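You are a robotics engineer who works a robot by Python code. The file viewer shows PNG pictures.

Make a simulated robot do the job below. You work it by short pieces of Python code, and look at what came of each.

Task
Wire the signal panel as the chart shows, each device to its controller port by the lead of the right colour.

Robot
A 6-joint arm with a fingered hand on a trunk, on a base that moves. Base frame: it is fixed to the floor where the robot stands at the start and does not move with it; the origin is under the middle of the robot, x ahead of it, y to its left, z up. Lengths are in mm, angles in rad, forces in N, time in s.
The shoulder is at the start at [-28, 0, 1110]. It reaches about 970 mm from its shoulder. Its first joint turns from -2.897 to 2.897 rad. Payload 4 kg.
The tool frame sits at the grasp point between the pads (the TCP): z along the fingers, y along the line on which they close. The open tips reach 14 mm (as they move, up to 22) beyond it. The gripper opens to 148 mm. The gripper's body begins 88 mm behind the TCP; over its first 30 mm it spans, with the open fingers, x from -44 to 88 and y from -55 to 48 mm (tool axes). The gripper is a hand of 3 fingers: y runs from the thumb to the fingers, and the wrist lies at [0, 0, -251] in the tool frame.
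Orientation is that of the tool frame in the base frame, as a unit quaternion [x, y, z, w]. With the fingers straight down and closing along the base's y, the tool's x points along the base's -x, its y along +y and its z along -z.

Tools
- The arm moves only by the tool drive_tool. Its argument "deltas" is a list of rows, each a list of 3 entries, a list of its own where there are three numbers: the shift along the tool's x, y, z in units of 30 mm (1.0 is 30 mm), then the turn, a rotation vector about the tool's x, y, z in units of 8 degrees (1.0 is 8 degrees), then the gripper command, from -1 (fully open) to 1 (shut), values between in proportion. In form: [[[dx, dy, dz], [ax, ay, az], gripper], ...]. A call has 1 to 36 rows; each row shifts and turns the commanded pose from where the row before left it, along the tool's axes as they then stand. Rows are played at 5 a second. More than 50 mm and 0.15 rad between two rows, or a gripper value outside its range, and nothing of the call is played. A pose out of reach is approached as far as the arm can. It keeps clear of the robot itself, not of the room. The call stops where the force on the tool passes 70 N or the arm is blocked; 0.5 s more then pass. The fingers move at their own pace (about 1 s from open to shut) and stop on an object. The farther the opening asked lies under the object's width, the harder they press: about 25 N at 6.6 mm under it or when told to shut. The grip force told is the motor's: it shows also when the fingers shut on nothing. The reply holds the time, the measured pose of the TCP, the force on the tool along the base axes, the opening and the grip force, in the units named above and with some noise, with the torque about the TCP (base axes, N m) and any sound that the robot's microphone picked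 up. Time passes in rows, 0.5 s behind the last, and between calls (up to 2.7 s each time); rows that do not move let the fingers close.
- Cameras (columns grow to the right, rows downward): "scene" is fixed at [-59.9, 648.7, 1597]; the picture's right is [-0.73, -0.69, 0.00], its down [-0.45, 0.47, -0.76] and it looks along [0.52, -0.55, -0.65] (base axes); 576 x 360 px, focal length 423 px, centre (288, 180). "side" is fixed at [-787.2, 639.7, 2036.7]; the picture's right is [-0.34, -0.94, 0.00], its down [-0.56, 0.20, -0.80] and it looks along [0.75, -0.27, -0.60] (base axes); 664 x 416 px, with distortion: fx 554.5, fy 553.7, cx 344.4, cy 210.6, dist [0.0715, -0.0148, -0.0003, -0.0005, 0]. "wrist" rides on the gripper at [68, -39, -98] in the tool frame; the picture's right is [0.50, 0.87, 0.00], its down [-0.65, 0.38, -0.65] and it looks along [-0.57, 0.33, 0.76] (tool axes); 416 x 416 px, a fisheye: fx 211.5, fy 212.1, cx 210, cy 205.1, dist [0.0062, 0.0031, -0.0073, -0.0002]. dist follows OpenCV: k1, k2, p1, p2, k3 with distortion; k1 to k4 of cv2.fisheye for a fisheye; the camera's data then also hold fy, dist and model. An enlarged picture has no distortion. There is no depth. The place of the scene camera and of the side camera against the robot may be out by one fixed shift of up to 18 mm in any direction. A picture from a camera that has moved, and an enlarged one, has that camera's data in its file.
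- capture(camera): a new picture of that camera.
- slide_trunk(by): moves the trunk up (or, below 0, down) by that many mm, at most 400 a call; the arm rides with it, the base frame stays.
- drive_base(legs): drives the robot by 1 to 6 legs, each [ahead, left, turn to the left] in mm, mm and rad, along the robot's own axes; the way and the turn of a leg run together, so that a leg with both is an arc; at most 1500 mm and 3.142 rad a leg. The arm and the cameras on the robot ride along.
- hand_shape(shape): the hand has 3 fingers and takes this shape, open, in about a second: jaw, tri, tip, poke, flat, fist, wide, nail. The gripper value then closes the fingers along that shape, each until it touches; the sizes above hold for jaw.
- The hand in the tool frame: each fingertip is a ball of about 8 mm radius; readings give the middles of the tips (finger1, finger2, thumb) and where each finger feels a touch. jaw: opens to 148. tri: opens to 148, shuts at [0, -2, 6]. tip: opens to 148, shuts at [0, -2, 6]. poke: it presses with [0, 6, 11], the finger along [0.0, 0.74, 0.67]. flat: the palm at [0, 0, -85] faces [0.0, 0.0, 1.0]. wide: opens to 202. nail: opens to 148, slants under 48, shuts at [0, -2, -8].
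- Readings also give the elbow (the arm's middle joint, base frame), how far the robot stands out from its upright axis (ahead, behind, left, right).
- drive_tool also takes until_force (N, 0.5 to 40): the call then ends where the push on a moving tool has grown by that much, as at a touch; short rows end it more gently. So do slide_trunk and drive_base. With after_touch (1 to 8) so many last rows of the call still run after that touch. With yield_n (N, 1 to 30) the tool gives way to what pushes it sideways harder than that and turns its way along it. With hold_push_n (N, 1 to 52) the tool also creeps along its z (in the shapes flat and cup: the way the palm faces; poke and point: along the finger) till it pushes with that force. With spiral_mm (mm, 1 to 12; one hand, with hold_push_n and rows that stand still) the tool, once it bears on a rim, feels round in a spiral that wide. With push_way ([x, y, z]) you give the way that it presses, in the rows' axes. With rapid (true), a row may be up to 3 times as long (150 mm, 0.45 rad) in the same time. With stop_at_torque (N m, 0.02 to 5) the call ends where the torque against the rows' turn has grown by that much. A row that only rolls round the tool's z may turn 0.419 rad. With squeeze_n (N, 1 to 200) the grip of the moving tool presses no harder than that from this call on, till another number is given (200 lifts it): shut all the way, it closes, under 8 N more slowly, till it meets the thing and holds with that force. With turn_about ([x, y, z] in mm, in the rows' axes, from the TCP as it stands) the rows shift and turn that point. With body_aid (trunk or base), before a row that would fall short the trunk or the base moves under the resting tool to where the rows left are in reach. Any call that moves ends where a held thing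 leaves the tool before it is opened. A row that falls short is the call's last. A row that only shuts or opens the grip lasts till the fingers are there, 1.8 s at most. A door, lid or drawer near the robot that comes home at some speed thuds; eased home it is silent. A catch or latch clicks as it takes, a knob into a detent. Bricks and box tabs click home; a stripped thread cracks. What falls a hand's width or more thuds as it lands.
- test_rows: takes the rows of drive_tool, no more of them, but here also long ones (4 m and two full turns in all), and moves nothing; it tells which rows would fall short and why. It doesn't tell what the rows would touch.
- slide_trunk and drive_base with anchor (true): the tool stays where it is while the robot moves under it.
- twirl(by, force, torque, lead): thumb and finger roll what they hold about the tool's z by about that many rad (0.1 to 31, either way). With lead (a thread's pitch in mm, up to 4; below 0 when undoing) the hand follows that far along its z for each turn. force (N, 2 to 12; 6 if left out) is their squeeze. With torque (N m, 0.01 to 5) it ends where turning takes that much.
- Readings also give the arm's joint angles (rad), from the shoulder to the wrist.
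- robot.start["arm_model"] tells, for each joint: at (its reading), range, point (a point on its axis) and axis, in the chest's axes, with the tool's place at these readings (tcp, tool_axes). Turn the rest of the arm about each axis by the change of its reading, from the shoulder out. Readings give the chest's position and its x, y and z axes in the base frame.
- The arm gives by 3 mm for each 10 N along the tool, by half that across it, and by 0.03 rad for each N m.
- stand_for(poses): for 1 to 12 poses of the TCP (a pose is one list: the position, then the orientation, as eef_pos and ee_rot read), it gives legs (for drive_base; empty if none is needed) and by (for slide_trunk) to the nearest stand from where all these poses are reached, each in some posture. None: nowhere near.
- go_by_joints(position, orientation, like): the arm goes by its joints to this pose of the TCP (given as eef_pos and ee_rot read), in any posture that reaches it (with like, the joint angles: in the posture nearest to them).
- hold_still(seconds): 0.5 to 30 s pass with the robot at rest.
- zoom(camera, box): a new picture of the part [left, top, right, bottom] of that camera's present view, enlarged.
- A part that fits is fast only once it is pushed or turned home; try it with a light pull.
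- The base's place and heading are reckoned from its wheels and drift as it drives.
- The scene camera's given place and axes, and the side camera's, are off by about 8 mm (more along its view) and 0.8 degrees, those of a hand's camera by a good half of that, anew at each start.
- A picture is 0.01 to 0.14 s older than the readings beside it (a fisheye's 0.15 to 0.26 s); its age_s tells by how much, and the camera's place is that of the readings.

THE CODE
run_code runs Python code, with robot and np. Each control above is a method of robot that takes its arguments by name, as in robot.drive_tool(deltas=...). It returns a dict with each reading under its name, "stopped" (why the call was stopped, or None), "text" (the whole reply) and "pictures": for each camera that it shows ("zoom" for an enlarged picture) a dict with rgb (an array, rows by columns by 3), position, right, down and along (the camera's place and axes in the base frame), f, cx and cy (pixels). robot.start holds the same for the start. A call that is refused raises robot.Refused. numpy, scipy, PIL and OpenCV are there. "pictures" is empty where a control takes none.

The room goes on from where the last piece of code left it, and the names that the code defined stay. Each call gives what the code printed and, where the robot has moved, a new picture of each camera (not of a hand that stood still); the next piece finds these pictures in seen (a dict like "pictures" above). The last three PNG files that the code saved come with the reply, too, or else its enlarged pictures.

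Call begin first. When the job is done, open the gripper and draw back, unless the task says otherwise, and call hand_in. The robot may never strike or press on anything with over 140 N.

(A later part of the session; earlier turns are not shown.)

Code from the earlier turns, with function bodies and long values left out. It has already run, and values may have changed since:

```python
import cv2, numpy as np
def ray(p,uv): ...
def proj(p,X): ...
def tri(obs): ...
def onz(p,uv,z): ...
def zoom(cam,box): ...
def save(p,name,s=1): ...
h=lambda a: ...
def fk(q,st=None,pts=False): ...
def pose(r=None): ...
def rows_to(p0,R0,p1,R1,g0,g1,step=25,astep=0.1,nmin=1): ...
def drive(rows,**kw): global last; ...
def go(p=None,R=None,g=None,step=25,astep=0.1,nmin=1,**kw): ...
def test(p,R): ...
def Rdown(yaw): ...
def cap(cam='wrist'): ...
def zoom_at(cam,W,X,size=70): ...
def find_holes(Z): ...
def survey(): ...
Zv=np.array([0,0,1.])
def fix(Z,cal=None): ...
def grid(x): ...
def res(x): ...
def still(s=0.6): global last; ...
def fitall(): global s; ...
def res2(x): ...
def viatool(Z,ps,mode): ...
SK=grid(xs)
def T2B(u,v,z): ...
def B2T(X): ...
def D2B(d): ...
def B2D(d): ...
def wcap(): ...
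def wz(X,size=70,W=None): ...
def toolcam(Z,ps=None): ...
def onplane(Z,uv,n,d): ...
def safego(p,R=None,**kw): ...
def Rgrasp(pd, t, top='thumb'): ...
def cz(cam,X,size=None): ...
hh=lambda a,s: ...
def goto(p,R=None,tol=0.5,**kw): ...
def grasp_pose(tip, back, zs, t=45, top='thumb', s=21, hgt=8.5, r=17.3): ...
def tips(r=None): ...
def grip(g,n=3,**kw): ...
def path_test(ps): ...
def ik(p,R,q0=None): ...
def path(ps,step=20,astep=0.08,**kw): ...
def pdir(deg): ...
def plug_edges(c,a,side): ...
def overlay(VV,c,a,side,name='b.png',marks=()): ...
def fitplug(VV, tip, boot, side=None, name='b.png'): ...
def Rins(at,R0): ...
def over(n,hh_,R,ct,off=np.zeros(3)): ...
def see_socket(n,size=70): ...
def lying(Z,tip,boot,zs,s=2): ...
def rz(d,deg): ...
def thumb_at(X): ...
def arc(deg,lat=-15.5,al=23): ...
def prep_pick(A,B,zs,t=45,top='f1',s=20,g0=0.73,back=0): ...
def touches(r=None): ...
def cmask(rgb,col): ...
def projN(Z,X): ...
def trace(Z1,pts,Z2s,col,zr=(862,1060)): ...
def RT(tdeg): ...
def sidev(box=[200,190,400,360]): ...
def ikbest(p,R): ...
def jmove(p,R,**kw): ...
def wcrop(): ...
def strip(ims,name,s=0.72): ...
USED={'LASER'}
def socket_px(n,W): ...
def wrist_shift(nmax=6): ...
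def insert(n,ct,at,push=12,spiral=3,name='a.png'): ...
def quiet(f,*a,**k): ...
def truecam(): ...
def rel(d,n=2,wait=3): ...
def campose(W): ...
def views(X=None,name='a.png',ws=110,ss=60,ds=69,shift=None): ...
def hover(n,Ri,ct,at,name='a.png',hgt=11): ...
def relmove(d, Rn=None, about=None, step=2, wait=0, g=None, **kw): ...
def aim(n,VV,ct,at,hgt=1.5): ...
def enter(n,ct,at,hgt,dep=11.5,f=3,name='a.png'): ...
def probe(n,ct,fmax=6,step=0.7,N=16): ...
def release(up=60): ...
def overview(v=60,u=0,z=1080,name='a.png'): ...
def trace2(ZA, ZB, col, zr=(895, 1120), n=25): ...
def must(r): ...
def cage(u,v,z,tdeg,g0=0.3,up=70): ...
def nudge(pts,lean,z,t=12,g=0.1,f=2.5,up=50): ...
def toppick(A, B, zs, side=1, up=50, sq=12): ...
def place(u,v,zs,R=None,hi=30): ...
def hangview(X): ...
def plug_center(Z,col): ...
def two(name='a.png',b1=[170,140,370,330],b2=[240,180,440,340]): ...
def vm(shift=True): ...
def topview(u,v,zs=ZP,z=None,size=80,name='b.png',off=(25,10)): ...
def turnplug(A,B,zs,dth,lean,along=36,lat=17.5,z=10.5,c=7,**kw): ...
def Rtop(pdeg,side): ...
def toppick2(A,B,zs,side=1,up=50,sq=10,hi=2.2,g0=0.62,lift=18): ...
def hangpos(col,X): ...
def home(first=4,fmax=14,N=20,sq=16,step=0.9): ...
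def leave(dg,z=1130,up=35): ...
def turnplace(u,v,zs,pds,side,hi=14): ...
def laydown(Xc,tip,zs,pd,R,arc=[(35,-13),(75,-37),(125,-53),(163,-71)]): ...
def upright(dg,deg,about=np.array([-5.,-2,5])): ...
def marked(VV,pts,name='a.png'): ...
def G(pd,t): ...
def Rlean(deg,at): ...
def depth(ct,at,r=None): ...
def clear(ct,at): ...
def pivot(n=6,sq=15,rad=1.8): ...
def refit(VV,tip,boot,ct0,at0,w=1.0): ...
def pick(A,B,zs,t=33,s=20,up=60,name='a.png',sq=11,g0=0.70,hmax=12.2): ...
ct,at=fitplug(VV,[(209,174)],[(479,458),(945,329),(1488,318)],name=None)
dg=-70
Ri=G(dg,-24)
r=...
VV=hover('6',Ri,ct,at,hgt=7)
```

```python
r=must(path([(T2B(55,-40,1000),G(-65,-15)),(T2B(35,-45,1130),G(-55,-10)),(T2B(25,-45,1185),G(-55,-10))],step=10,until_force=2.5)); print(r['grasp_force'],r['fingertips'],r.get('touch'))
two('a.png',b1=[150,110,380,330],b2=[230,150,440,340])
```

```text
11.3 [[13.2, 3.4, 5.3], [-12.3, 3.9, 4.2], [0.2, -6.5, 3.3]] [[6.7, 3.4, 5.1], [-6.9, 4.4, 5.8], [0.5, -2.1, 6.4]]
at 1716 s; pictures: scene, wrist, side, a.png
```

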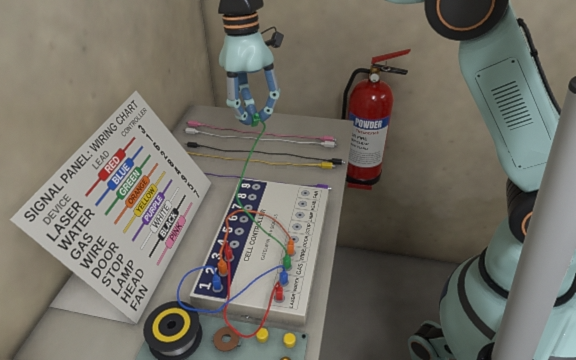

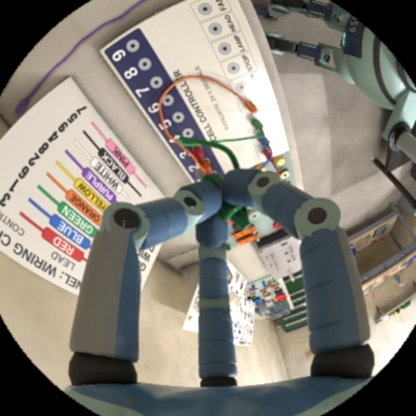

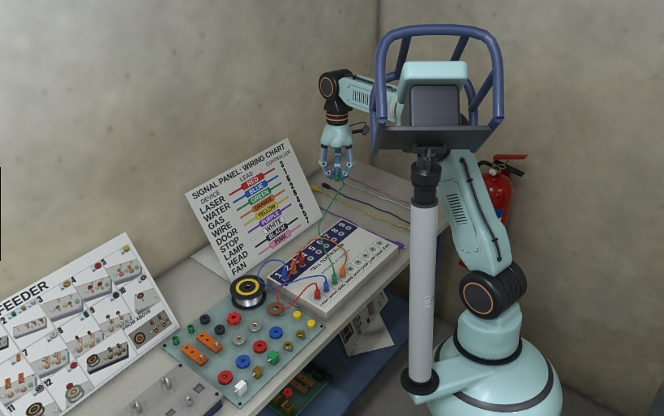

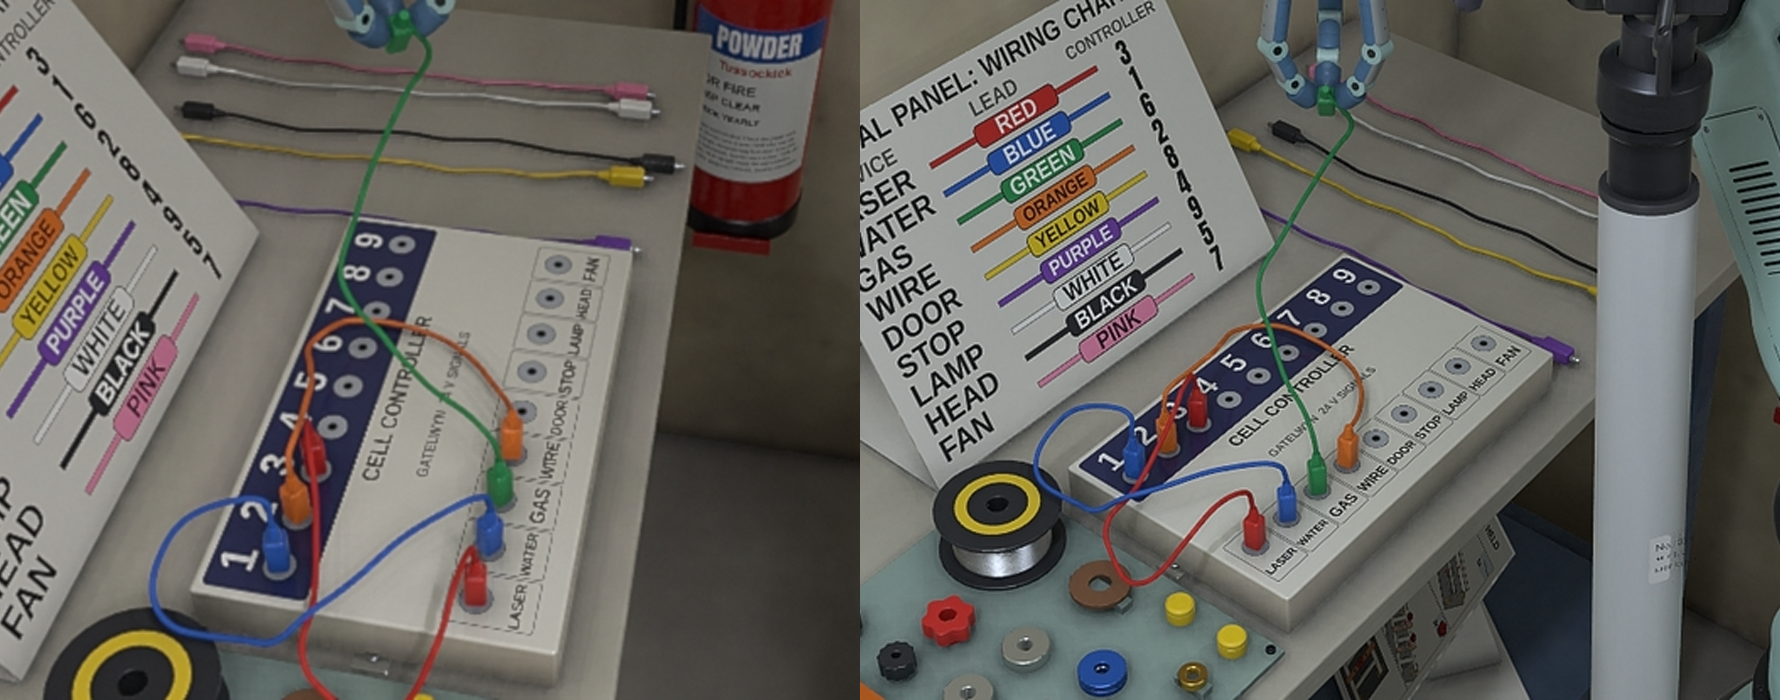

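```python
r=must(path([(T2B(0,0,1100),G(-55,-5)),(T2B(5,10,1000),G(-55,0)),(T2B(15,0,965),G(-55,0))],step=10,until_force=2.5)); print(r['grasp_force'],r['fingertips'],r.get('touch'))
VV=vm(); two('b.png')
```

```text
11.0 [[13.2, 3.4, 5.3], [-12.3, 3.9, 4.2], [0.2, -6.5, 3.3]] [[6.2, 3.5, 4.7], [-7.4, 3.4, 5.0], [0.0, -1.5, 7.2]]
wrist shift [0.07 0.86 1.99] ['STOP', '7', '6', '5'] res 0.05
marks [[[209, 174], [479, 458]], [[873, 332], [969, 339]], [[1509, 332], [1498, 325]]]
at 1726 s; pictures: scene, wrist, side, a.png, b.png
```

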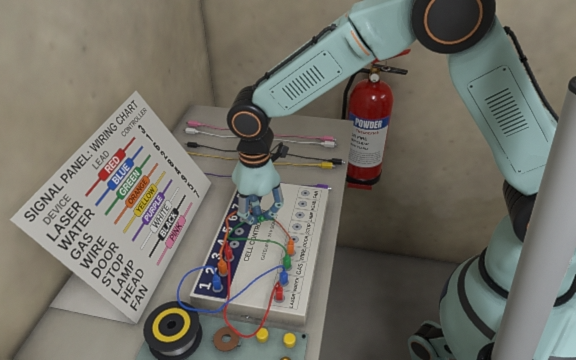

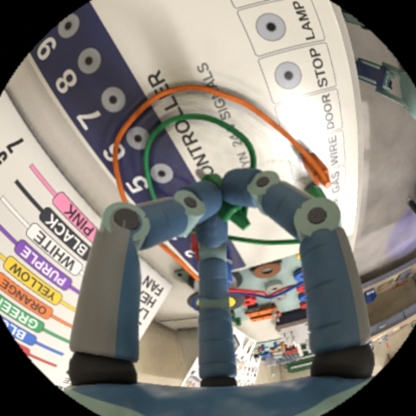

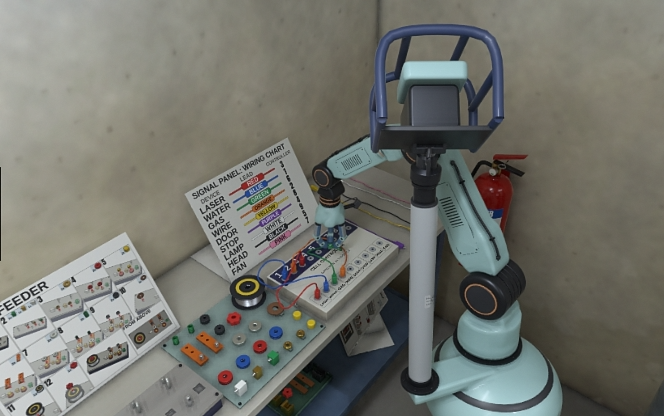

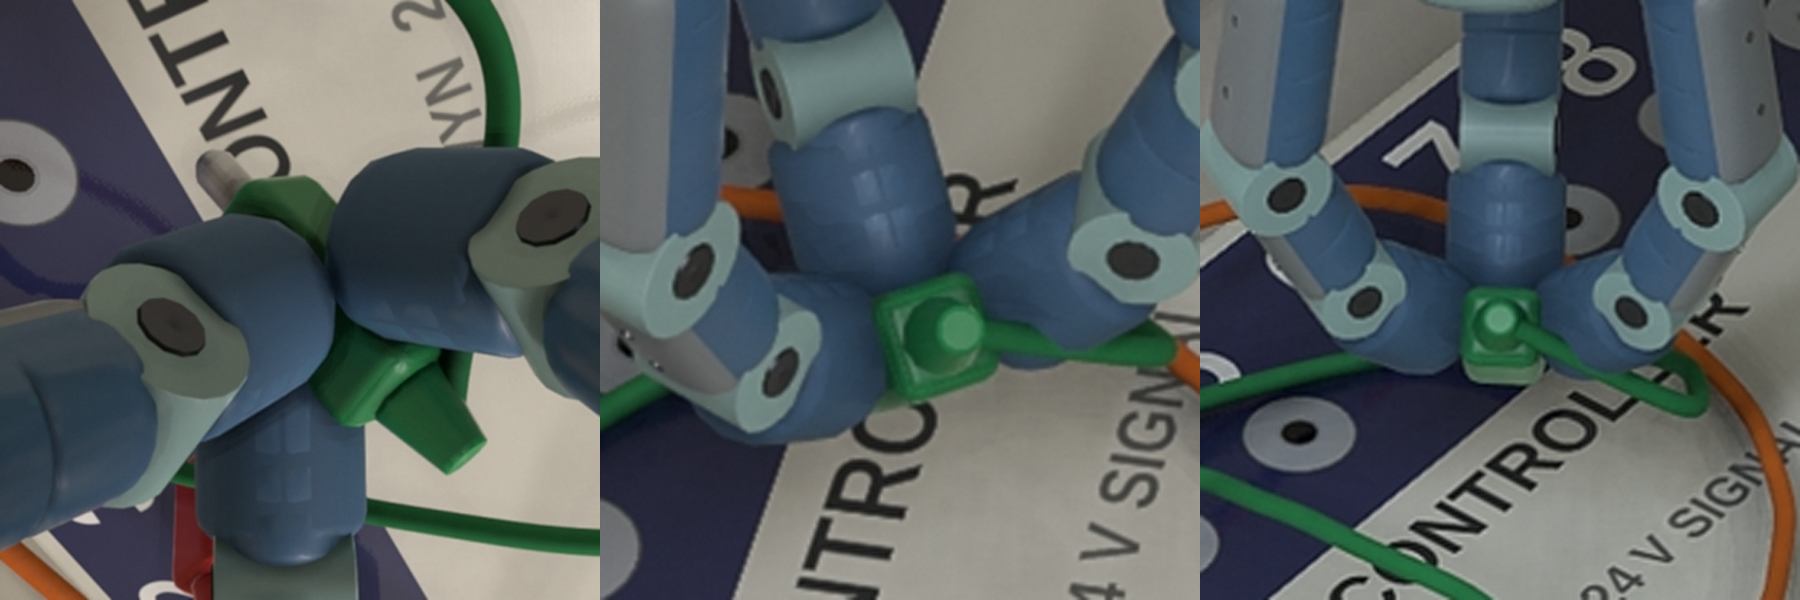

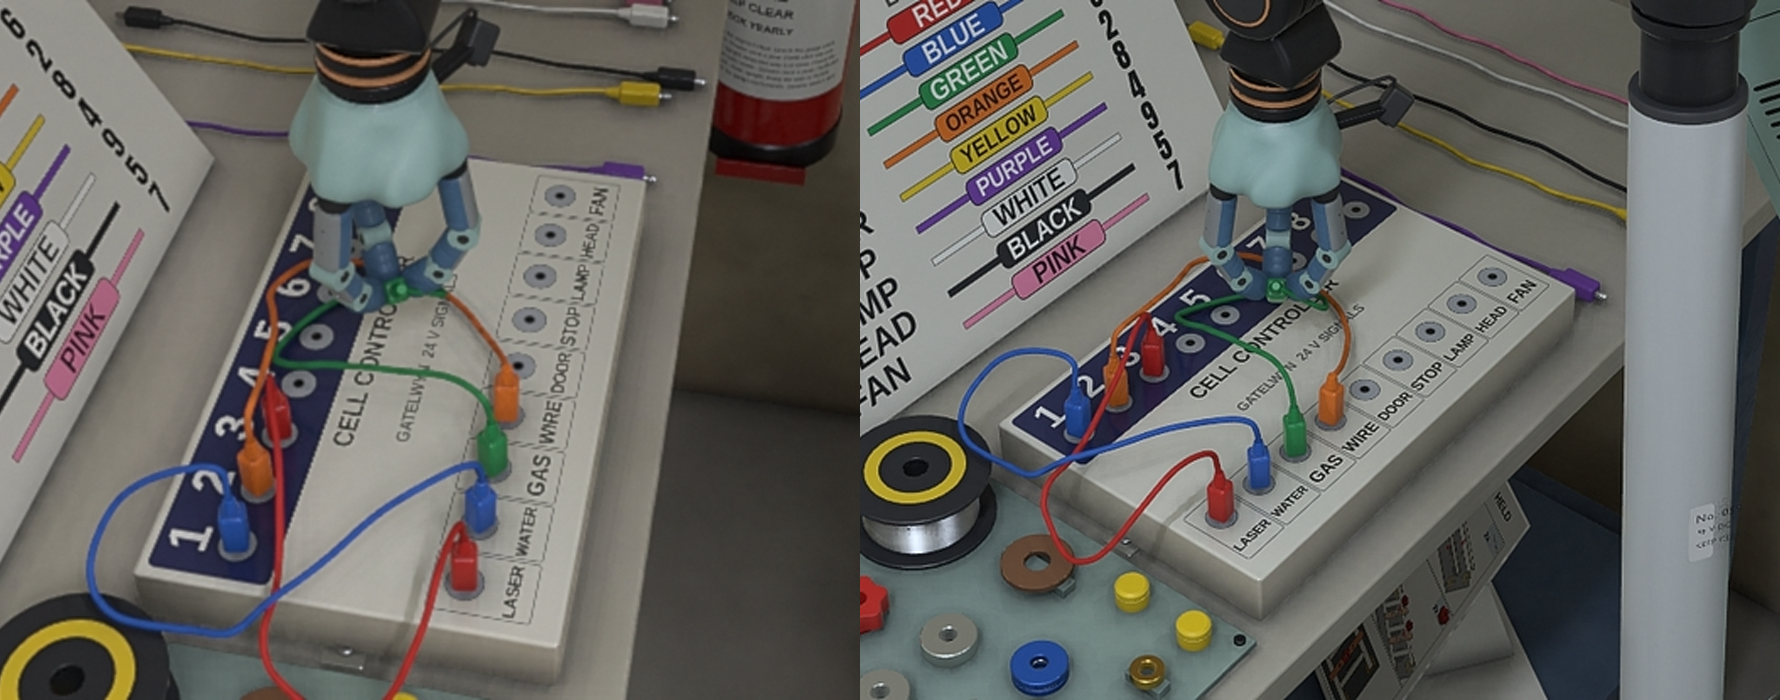

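```python
ct,at=fitplug(VV,[(213,167)],[(466,457),(961,329),(1500,317)],name=None)
depth(ct,at); clear(ct,at)
dg=-60; Ri=G(dg,-24); print(B2D(Ri@at))
r=must(path([(over('6',50,Ri,ct,-pdir(dg)*25),Ri),(over('6',30,Ri,ct,-pdir(dg)*3),Ri),(over('6',12,Ri,ct),Ri)],step=5,until_force=3))
VV=hover('6',Ri,ct,at,hgt=7); two('b.png')
```

```text
tip(tool) [  0.22 -12.23  29.04] axis(tool) [-0.   -0.7   0.71] alpha 44.6 | tip(table) [ 20.56  -8.75 937.51] axis [ 0.41 -0.56 -0.72] res 0.42
contacts (along from front face, above axis): [(20.9, 5.9), (20.6, 5.7), (15.6, 7.7)]
top ball height 14.9 joint 3.7
[ 0.18 -0.3  -0.94]
wrist shift [0.76 0.35 0.45] ['8', '7'] res 0.01
grip 11.5 [[7.4, 4.0, 5.2], [-6.7, 4.6, 4.8], [-0.2, -1.2, 6.4]] tip-socket [-0.59 -0.08  8.23] axis [ 0.17 -0.31 -0.94]
marks [[[221, 180], [451, 443]], [[911, 402], [916, 250]], [[1511, 384], [1491, 254]]]
at 1731 s; pictures: scene, wrist, side, a.png, b.png
```

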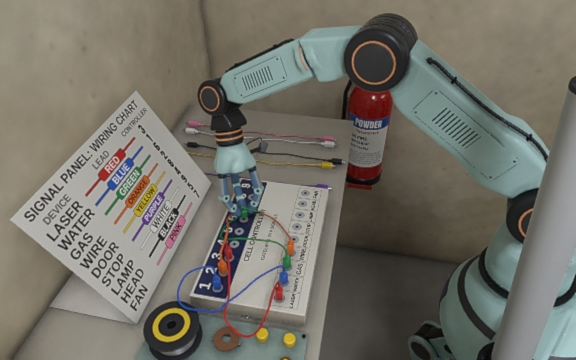

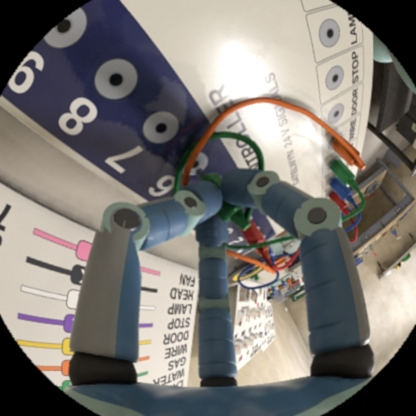

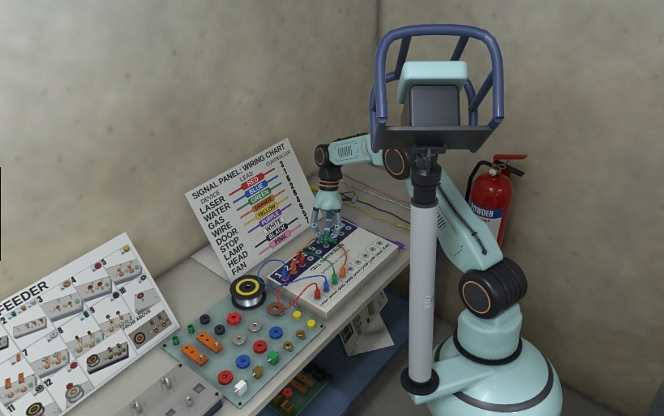

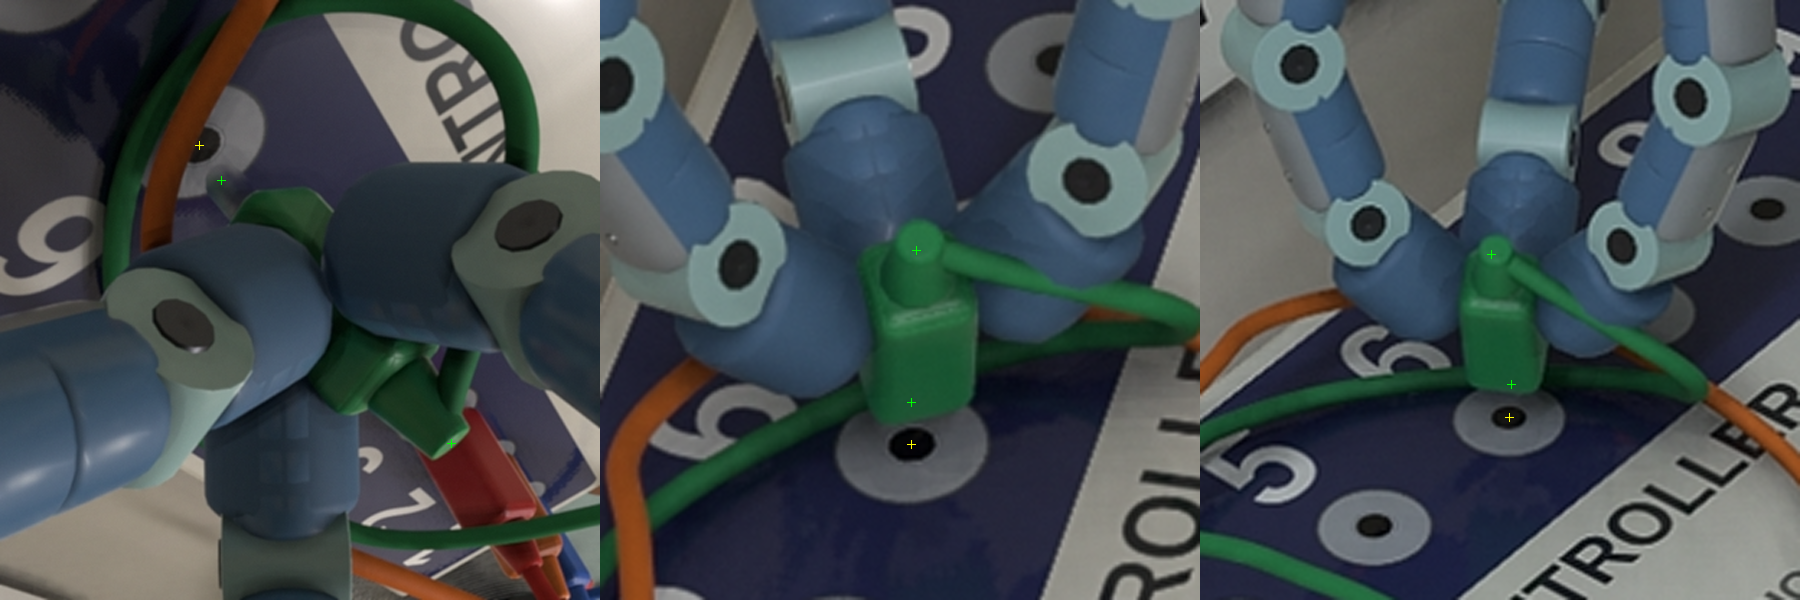

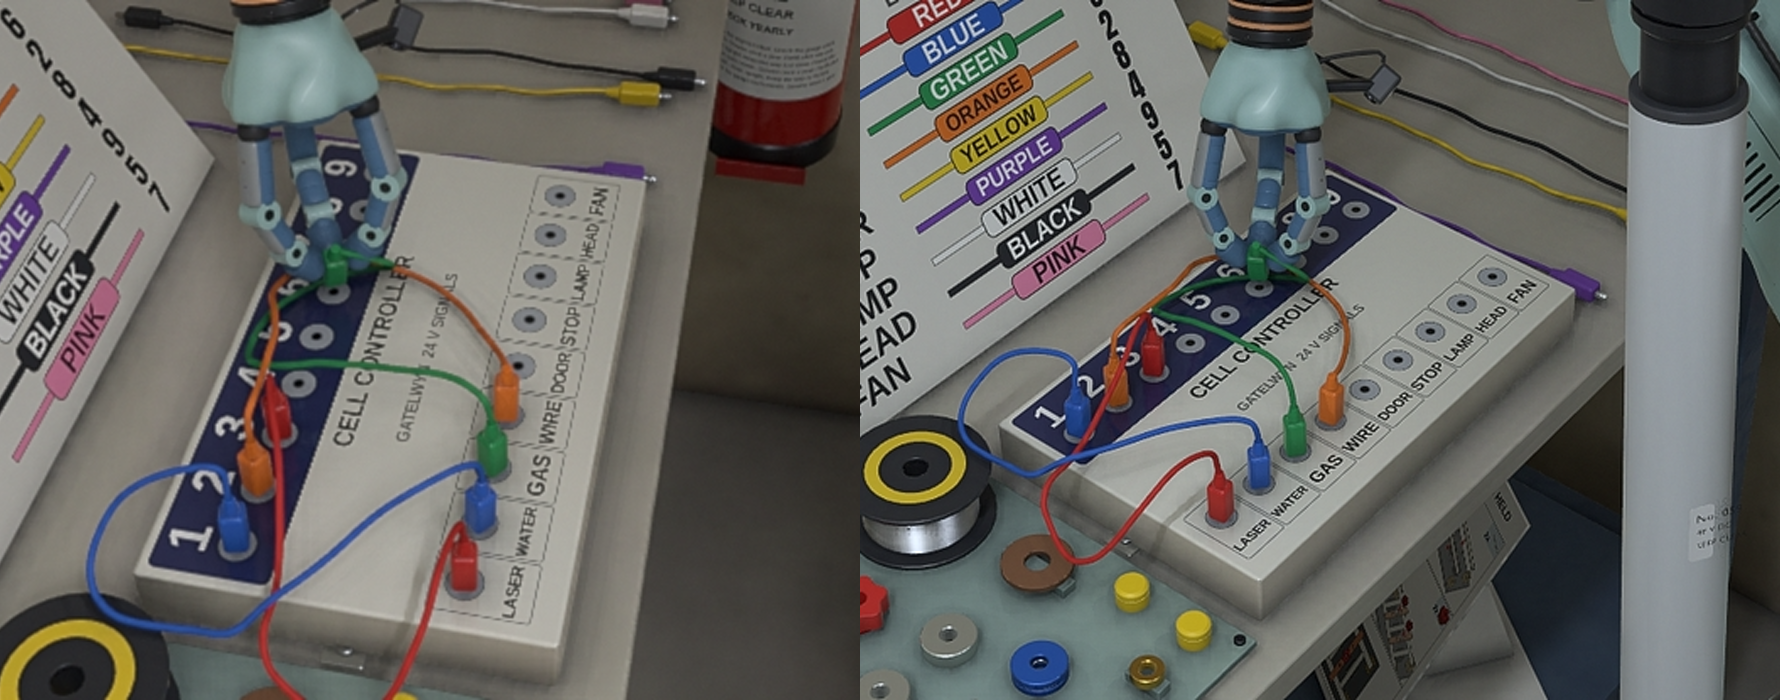

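```python
p,R=VV[0]['ps']; e=p+R@ct-SK['6']; e=e+ (SK['6']-onz(VV[0],(201,145),SK['6'][2]))*-1*0
relmove(-e*[1,1,0]-Zv*3,wait=2)
VV=enter('6',ct,at,e[2]-2.5-3,dep=6,f=2.5)
```

```text
STOPPED: stopped in row 11: the force on the tool changed by as much as was asked; the commanded pose now lies on the row's line, as far along as the tool got
wrist shift [ 1.22 -0.03 -0.53] ['8', '7', '6', 'DOOR'] res 2.89
tip-socket [-0.03  0.16  0.48] force [ 0.01 -0.33  0.7 ] None None 11.3 [[7.1, 3.8, 5.7], [-7.0, 3.5, 5.4], [-0.5, -2.9, 7.2]]
at 1735 s; pictures: scene, wrist, side, a.png
```

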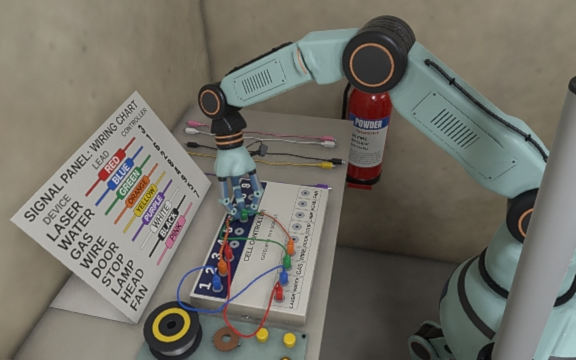

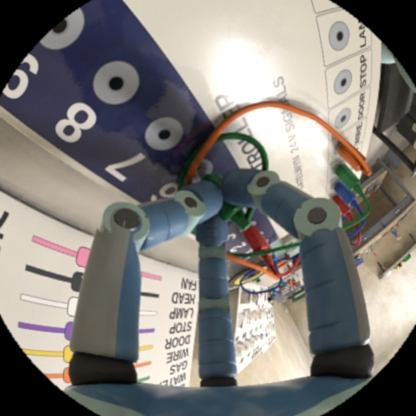

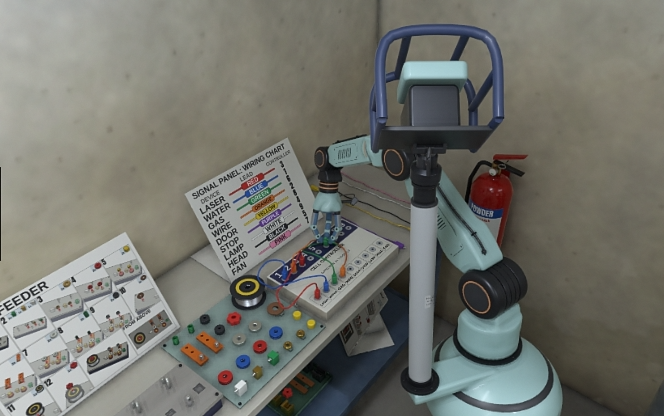

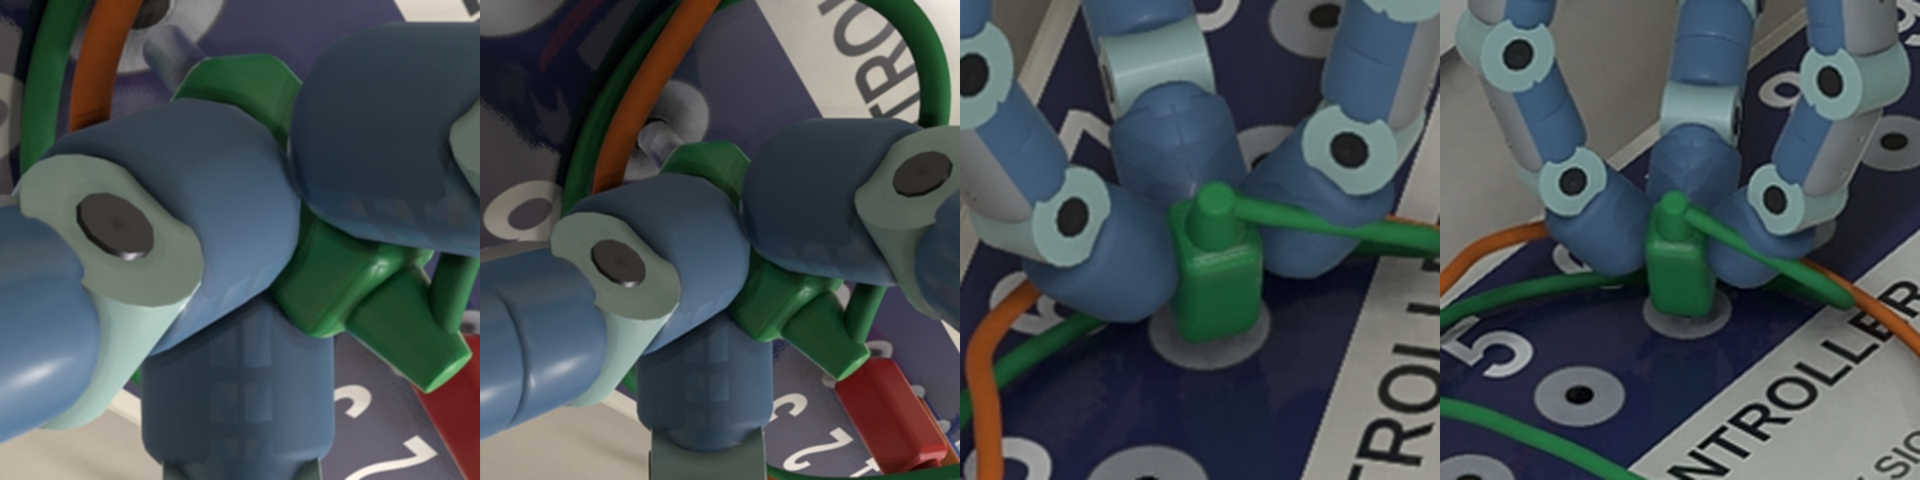

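```python
r=relmove(-Zv*1.2,wait=2); print(B2D(np.array(r['mean force'])))
for i in range(7):
    r=relmove(pdir(dg)*1.5-Zv*0.1,wait=2); F=np.array(r['mean force']); print(i,round(F@pdir(dg),1),round(F@pdir(dg+90),1),round(F[2],1),r['grasp_force'],r.get('touch'))
    if np.linalg.norm(F[:2])>5: break
VV=views(SK['6']+Zv*22,None,ws=130,shift=wrist_shift()); marked(VV,[SK['6']+Zv*z for z in (0,37,47)])
```

```text
[ 0.09 -0.36  2.23]
0 -0.9 -0.1 2.5 11.1 [[6.8, 4.4, 5.6], [-7.6, 3.5, 4.9], [-0.6, -1.2, 5.8]]
1 -0.7 0.2 2.8 11.0 [[6.9, 3.9, 4.9], [-6.7, 3.8, 4.2], [-0.1, 0.2, 5.9]]
2 -1.1 -0.3 3.3 11.2 [[7.5, 3.3, 5.4], [-7.0, 4.3, 4.5], [0.7, 0.2, 5.6]]
3 -1.7 -0.3 3.6 11.2 [[7.2, 4.5, 4.6], [-7.2, 2.5, 4.8], [0.3, -0.1, 5.9]]
4 -2.1 -0.4 3.4 11.1 [[6.6, 4.2, 4.9], [-7.2, 4.3, 5.5], [-0.2, 0.6, 4.2]]
5 -2.0 -0.8 3.1 10.7 [[7.6, 3.9, 4.6], [-7.4, 4.2, 5.1], [0.5, 1.1, 5.1]]
6 -2.1 -0.1 3.2 10.6 [[7.6, 4.8, 5.5], [-6.6, 4.5, 4.2], [0.5, 1.5, 5.1]]
wrist shift [ 1.69 -0.47 -0.55] ['8', '7', '6', 'DOOR'] res 1.17
at 1741 s; pictures: scene, wrist, side, a.png
```

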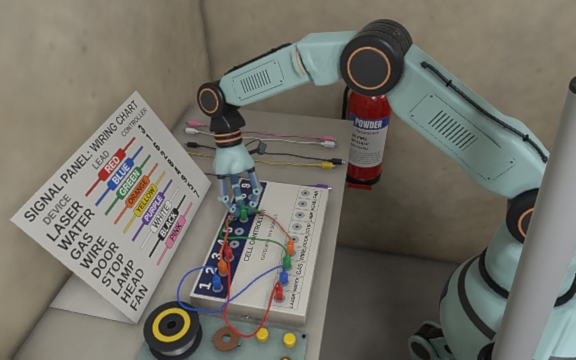

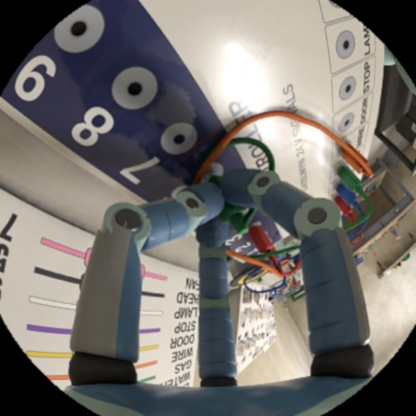

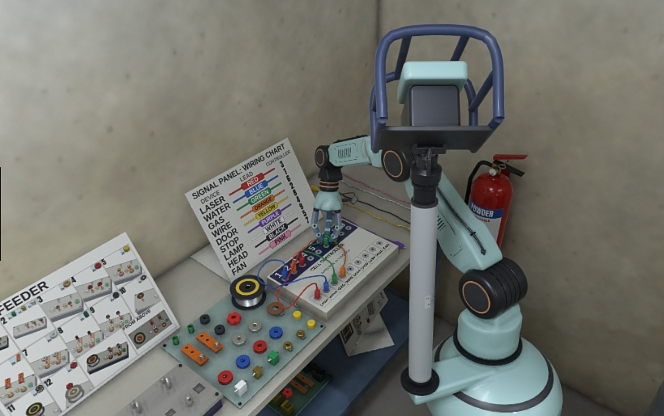

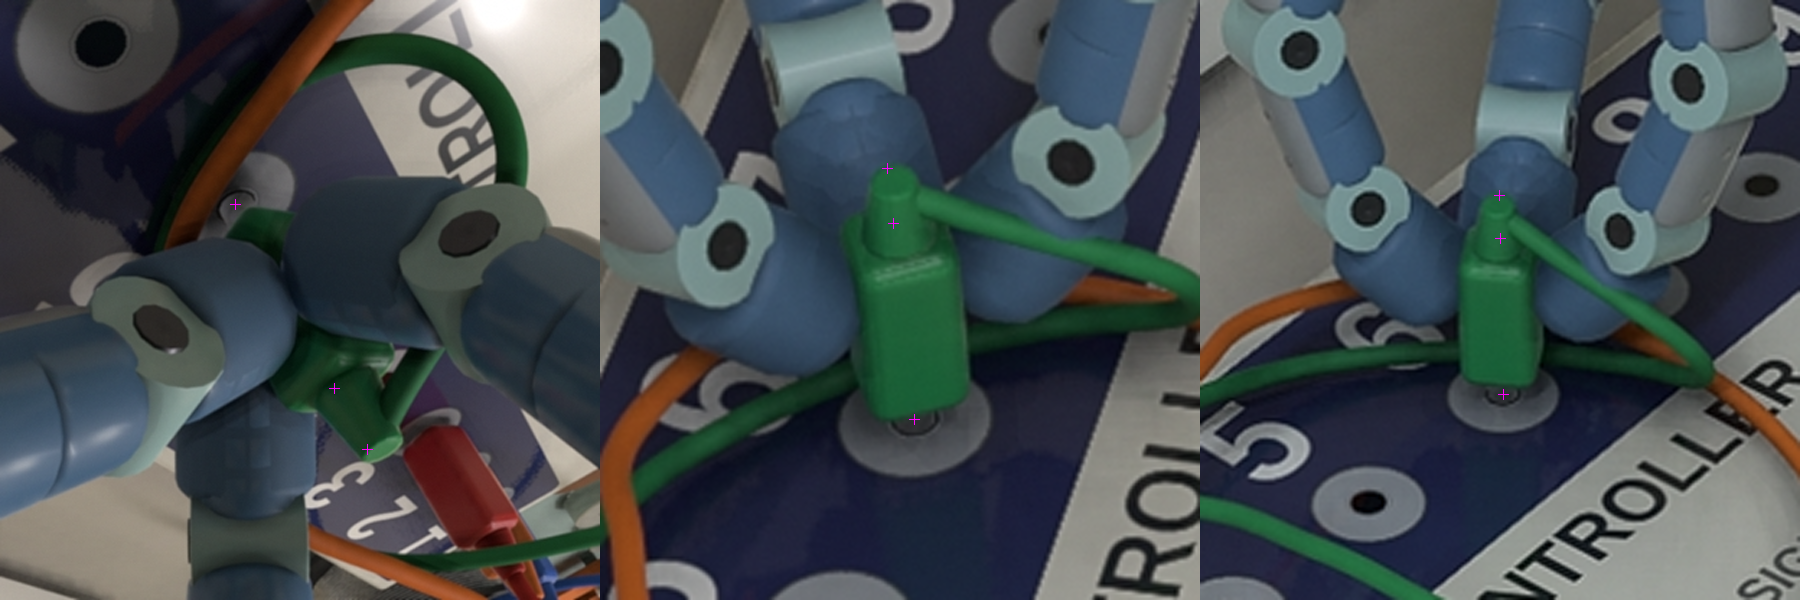

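```python
r=relmove(pdir(dg)*1.2,wait=2); print(B2D(np.array(r['mean force'])))
hd=home(first=2.5,sq=15,fmax=15)
```

```text
[-1.03  1.34  3.06]
first -0.2 [-1.07  0.89  5.84] None 15.3 [[7.0, 3.9, 4.8], [-6.9, 4.1, 4.7], [0.5, 1.8, 4.1]]
0 -0.7 [0.09 0.75 7.41] None 15.1 [[6.9, 4.1, 5.3], [-7.7, 4.0, 5.7], [-0.3, 1.7, 3.7]]
1 0.2 [-0.72  0.73  7.2 ] None 14.5 [[7.6, 4.8, 5.4], [-6.7, 3.7, 5.3], [-0.4, 2.1, 4.3]]
2 -1.9 [0.07 0.38 9.08] None 14.9 [[6.8, 3.9, 4.4], [-6.9, 4.6, 5.0], [-0.5, 2.2, 3.7]]
3 -1.9 [-0.07  0.35  8.64] None 15.1 [[7.2, 4.0, 5.5], [-7.4, 3.8, 5.2], [-0.4, 1.6, 3.5]]
4 -2.9 [0.38 0.74 9.97] None 14.8 [[7.0, 5.2, 5.0], [-6.8, 4.6, 5.6], [-0.1, 3.3, 4.2]]
5 -3.2 [ 0.7   0.68 11.26] None 15.4 [[7.4, 4.8, 5.2], [-7.4, 4.0, 4.4], [-0.1, 2.7, 3.6]]
6 -5.2 [-0.1   0.47  9.91] None 15.2 [[6.3, 4.5, 4.2], [-6.5, 4.2, 4.8], [0.2, 3.1, 4.5]]
7 -5.2 [0.55 1.36 9.09] None 15.2 [[7.1, 4.7, 4.8], [-7.0, 3.4, 4.8], [0.1, 2.5, 3.7]]
8 -6.7 [0.53 0.77 9.35] snap 15.2 [[6.6, 5.4, 5.1], [-7.3, 3.2, 4.7], [0.0, 3.1, 2.9]]
at 1749 s; pictures: scene, wrist, side, a.png
```

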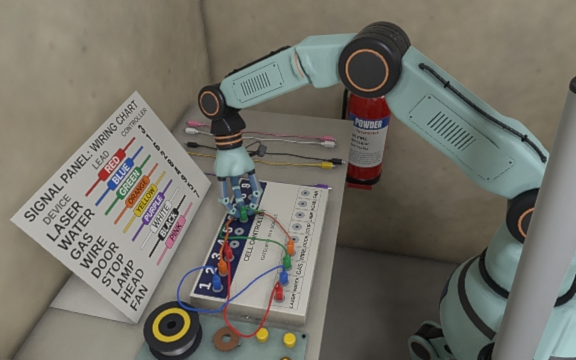

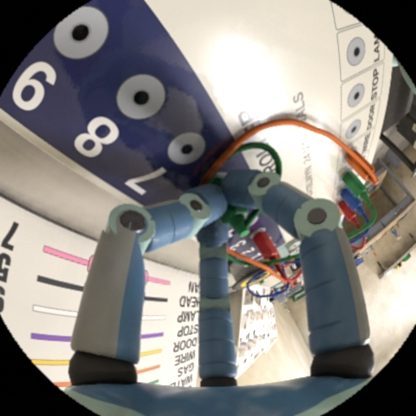

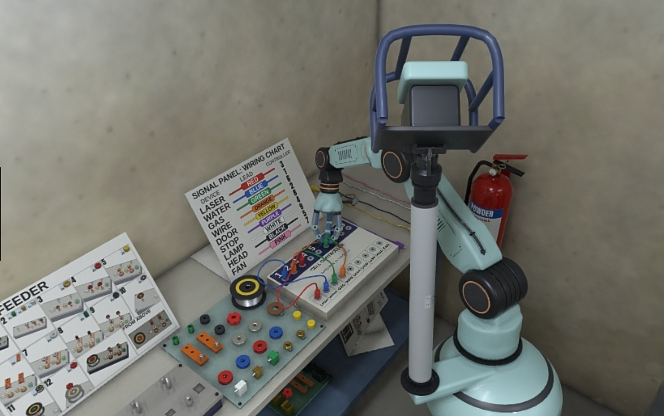

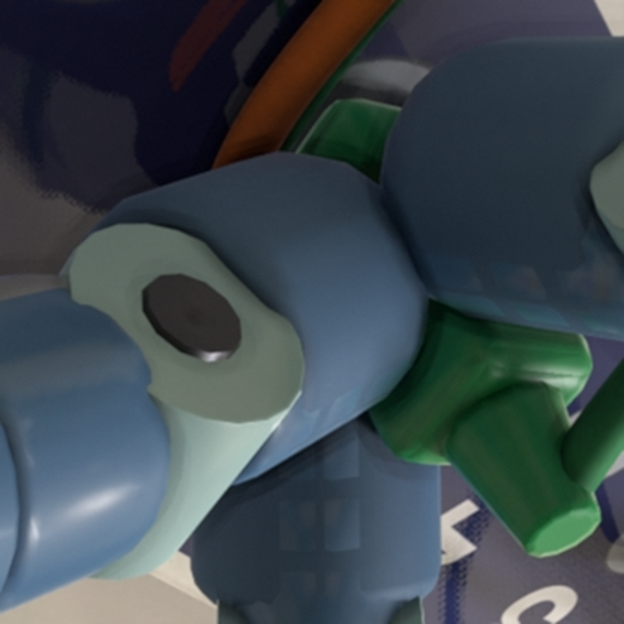

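```python
USED.add('6')
import inspect
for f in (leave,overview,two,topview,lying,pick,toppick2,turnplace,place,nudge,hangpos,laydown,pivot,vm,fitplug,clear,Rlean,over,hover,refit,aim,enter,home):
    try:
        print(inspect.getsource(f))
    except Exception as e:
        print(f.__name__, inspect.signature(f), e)
```

```text
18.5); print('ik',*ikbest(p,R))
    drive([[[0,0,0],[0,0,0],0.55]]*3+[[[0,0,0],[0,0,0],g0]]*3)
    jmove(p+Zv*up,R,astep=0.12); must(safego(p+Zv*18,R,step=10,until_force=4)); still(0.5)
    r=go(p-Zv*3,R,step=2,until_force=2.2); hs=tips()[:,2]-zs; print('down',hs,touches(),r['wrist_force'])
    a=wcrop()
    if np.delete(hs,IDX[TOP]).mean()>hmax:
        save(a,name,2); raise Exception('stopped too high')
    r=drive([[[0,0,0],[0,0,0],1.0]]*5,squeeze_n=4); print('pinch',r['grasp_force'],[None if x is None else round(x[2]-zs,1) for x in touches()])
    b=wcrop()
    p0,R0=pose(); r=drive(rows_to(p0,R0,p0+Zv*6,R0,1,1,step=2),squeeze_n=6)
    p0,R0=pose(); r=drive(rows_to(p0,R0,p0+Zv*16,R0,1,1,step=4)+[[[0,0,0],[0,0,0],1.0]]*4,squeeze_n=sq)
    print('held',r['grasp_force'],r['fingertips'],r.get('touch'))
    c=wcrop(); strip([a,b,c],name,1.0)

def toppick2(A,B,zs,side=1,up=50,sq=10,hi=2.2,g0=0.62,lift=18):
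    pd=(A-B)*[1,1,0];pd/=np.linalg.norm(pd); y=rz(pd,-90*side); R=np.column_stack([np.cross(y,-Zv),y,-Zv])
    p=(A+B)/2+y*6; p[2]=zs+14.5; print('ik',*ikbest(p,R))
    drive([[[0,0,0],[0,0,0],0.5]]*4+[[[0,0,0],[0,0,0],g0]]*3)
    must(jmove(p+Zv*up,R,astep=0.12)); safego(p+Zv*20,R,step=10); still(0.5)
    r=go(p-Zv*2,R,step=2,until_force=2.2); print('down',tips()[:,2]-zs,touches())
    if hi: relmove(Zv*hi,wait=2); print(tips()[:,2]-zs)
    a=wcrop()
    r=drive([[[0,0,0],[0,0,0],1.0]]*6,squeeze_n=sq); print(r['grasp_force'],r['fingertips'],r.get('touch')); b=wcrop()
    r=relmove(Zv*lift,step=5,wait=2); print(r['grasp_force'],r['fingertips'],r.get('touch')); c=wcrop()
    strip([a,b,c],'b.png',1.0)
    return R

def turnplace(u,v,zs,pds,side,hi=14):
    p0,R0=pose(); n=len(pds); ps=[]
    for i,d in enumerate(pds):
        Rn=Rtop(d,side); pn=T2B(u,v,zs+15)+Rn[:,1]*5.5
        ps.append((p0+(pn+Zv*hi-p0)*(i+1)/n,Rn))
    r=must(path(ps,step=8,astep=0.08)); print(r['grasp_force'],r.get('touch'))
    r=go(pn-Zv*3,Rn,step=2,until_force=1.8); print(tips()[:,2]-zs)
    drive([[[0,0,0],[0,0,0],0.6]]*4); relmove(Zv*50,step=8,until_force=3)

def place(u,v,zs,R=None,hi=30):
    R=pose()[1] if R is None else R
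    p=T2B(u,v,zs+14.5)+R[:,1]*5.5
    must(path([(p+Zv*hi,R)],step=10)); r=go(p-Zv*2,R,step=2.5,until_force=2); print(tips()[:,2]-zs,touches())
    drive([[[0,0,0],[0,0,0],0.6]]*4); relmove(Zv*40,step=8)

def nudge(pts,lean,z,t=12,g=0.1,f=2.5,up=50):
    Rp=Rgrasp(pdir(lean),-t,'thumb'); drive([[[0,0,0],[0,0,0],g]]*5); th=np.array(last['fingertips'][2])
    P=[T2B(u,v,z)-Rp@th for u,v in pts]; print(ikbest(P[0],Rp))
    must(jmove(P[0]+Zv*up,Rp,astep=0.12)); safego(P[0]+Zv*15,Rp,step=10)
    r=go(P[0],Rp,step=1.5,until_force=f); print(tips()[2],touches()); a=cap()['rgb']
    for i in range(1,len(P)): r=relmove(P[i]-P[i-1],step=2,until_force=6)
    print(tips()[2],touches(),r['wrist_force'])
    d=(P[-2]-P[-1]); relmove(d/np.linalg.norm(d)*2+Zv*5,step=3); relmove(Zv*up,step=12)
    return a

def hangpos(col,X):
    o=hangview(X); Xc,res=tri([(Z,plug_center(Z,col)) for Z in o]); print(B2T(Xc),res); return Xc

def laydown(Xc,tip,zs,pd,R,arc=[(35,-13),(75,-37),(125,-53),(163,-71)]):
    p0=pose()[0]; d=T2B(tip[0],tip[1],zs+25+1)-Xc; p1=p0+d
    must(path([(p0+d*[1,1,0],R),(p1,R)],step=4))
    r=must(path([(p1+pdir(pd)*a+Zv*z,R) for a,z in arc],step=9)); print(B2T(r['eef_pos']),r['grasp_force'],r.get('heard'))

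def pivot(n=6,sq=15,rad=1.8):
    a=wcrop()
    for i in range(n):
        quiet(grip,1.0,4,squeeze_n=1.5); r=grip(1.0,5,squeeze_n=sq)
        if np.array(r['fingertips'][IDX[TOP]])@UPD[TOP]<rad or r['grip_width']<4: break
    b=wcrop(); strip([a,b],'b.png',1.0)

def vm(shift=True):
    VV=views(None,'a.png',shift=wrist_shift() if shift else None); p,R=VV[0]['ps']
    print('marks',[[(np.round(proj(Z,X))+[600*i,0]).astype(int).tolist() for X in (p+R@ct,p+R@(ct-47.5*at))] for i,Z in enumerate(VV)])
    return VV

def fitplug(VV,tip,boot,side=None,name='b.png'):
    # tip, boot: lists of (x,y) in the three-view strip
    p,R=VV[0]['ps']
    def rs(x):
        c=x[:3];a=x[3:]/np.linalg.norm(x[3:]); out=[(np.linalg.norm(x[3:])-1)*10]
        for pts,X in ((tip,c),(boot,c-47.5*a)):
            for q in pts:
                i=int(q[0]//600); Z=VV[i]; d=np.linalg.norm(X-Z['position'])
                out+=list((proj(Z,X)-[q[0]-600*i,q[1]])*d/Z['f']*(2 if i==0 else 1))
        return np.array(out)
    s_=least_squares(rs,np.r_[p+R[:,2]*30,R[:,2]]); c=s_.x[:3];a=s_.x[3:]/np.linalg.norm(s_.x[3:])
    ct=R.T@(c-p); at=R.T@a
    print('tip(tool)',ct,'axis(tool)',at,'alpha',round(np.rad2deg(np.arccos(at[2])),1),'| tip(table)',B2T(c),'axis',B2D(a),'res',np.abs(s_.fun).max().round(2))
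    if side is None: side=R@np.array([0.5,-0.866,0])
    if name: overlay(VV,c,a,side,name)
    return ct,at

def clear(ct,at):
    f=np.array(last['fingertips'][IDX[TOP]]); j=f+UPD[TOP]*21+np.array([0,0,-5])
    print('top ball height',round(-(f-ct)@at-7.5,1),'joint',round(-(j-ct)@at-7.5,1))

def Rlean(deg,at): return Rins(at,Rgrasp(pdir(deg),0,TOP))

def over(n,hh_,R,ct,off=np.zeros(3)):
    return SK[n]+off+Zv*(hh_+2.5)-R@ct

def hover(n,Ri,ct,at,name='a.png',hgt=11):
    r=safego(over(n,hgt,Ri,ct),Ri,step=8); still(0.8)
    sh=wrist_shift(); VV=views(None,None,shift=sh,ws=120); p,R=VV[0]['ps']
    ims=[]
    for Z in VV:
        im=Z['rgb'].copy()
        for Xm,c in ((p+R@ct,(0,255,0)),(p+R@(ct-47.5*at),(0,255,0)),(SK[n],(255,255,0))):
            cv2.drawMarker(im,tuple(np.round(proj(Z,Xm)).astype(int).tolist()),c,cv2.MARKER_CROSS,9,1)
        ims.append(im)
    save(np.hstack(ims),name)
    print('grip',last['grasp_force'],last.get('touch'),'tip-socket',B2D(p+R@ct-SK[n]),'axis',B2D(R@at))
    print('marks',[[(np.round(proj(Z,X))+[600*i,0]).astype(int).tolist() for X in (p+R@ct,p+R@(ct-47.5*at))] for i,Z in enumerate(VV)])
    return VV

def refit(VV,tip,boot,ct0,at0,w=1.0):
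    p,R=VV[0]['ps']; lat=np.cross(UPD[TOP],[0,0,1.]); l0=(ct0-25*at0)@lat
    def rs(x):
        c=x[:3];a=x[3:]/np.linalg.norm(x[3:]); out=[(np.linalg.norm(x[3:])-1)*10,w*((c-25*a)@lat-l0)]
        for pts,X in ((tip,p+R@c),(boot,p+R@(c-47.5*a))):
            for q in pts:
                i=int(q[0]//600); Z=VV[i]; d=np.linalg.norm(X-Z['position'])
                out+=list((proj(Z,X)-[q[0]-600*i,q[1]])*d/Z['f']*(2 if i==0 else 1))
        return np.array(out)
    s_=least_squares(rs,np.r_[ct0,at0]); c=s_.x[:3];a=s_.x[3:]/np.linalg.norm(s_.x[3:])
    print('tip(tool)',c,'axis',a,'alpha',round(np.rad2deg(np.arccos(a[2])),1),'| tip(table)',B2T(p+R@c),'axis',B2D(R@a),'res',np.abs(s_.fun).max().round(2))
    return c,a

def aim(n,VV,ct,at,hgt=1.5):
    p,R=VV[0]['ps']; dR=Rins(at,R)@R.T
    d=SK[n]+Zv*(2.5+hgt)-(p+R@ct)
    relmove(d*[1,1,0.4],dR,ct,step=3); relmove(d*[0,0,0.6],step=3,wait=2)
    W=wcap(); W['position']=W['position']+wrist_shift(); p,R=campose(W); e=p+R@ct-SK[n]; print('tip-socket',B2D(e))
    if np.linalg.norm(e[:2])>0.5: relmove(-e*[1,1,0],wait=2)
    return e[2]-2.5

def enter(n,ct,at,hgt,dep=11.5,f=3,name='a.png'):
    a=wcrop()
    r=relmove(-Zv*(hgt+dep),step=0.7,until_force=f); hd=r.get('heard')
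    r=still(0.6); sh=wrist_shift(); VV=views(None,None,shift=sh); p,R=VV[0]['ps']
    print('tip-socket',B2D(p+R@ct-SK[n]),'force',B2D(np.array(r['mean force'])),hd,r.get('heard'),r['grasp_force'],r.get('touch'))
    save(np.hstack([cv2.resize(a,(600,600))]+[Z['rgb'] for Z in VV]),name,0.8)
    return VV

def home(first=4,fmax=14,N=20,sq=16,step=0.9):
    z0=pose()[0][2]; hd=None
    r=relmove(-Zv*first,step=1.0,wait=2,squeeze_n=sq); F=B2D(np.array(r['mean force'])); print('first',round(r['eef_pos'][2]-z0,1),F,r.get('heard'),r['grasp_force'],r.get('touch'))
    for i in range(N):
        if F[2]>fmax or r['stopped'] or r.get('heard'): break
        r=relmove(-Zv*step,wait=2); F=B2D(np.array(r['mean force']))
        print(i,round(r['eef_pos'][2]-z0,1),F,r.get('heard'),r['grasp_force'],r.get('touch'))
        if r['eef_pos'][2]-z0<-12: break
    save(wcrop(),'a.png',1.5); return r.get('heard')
at 1749 s; pictures: none, as the robot has not moved
```

```python
r=leave(-60)
print(B2T(pose()[0]))
```

```text
eased [-0.07, 1.05, 3.41] None
0.1 [[16.9, 9.0, 4.9], [-16.3, 10.8, 5.9], [0.2, -19.1, 5.4]] [None, None, [-3.4, -21.5, 16.5]] [0.05, 0.53, 1.33] None
None None
None None
None None
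[  81.06  -67.44 1131.6 ]
at 1763 s; pictures: scene, wrist, side
```

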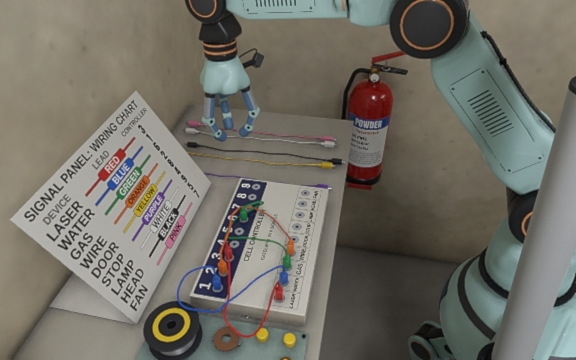

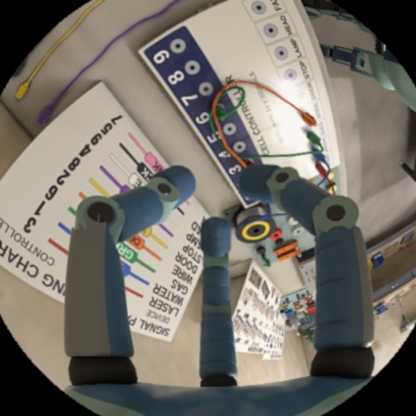

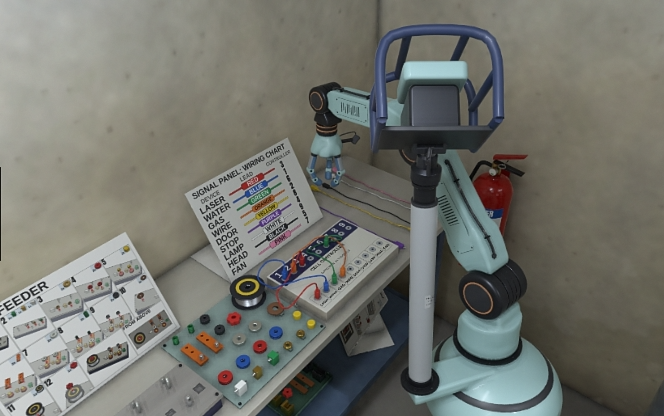

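```python
Z,D=overview(v=-20,u=0,z=1130)
```

```text
at 1768 s; pictures: scene, wrist, side, a.png
```

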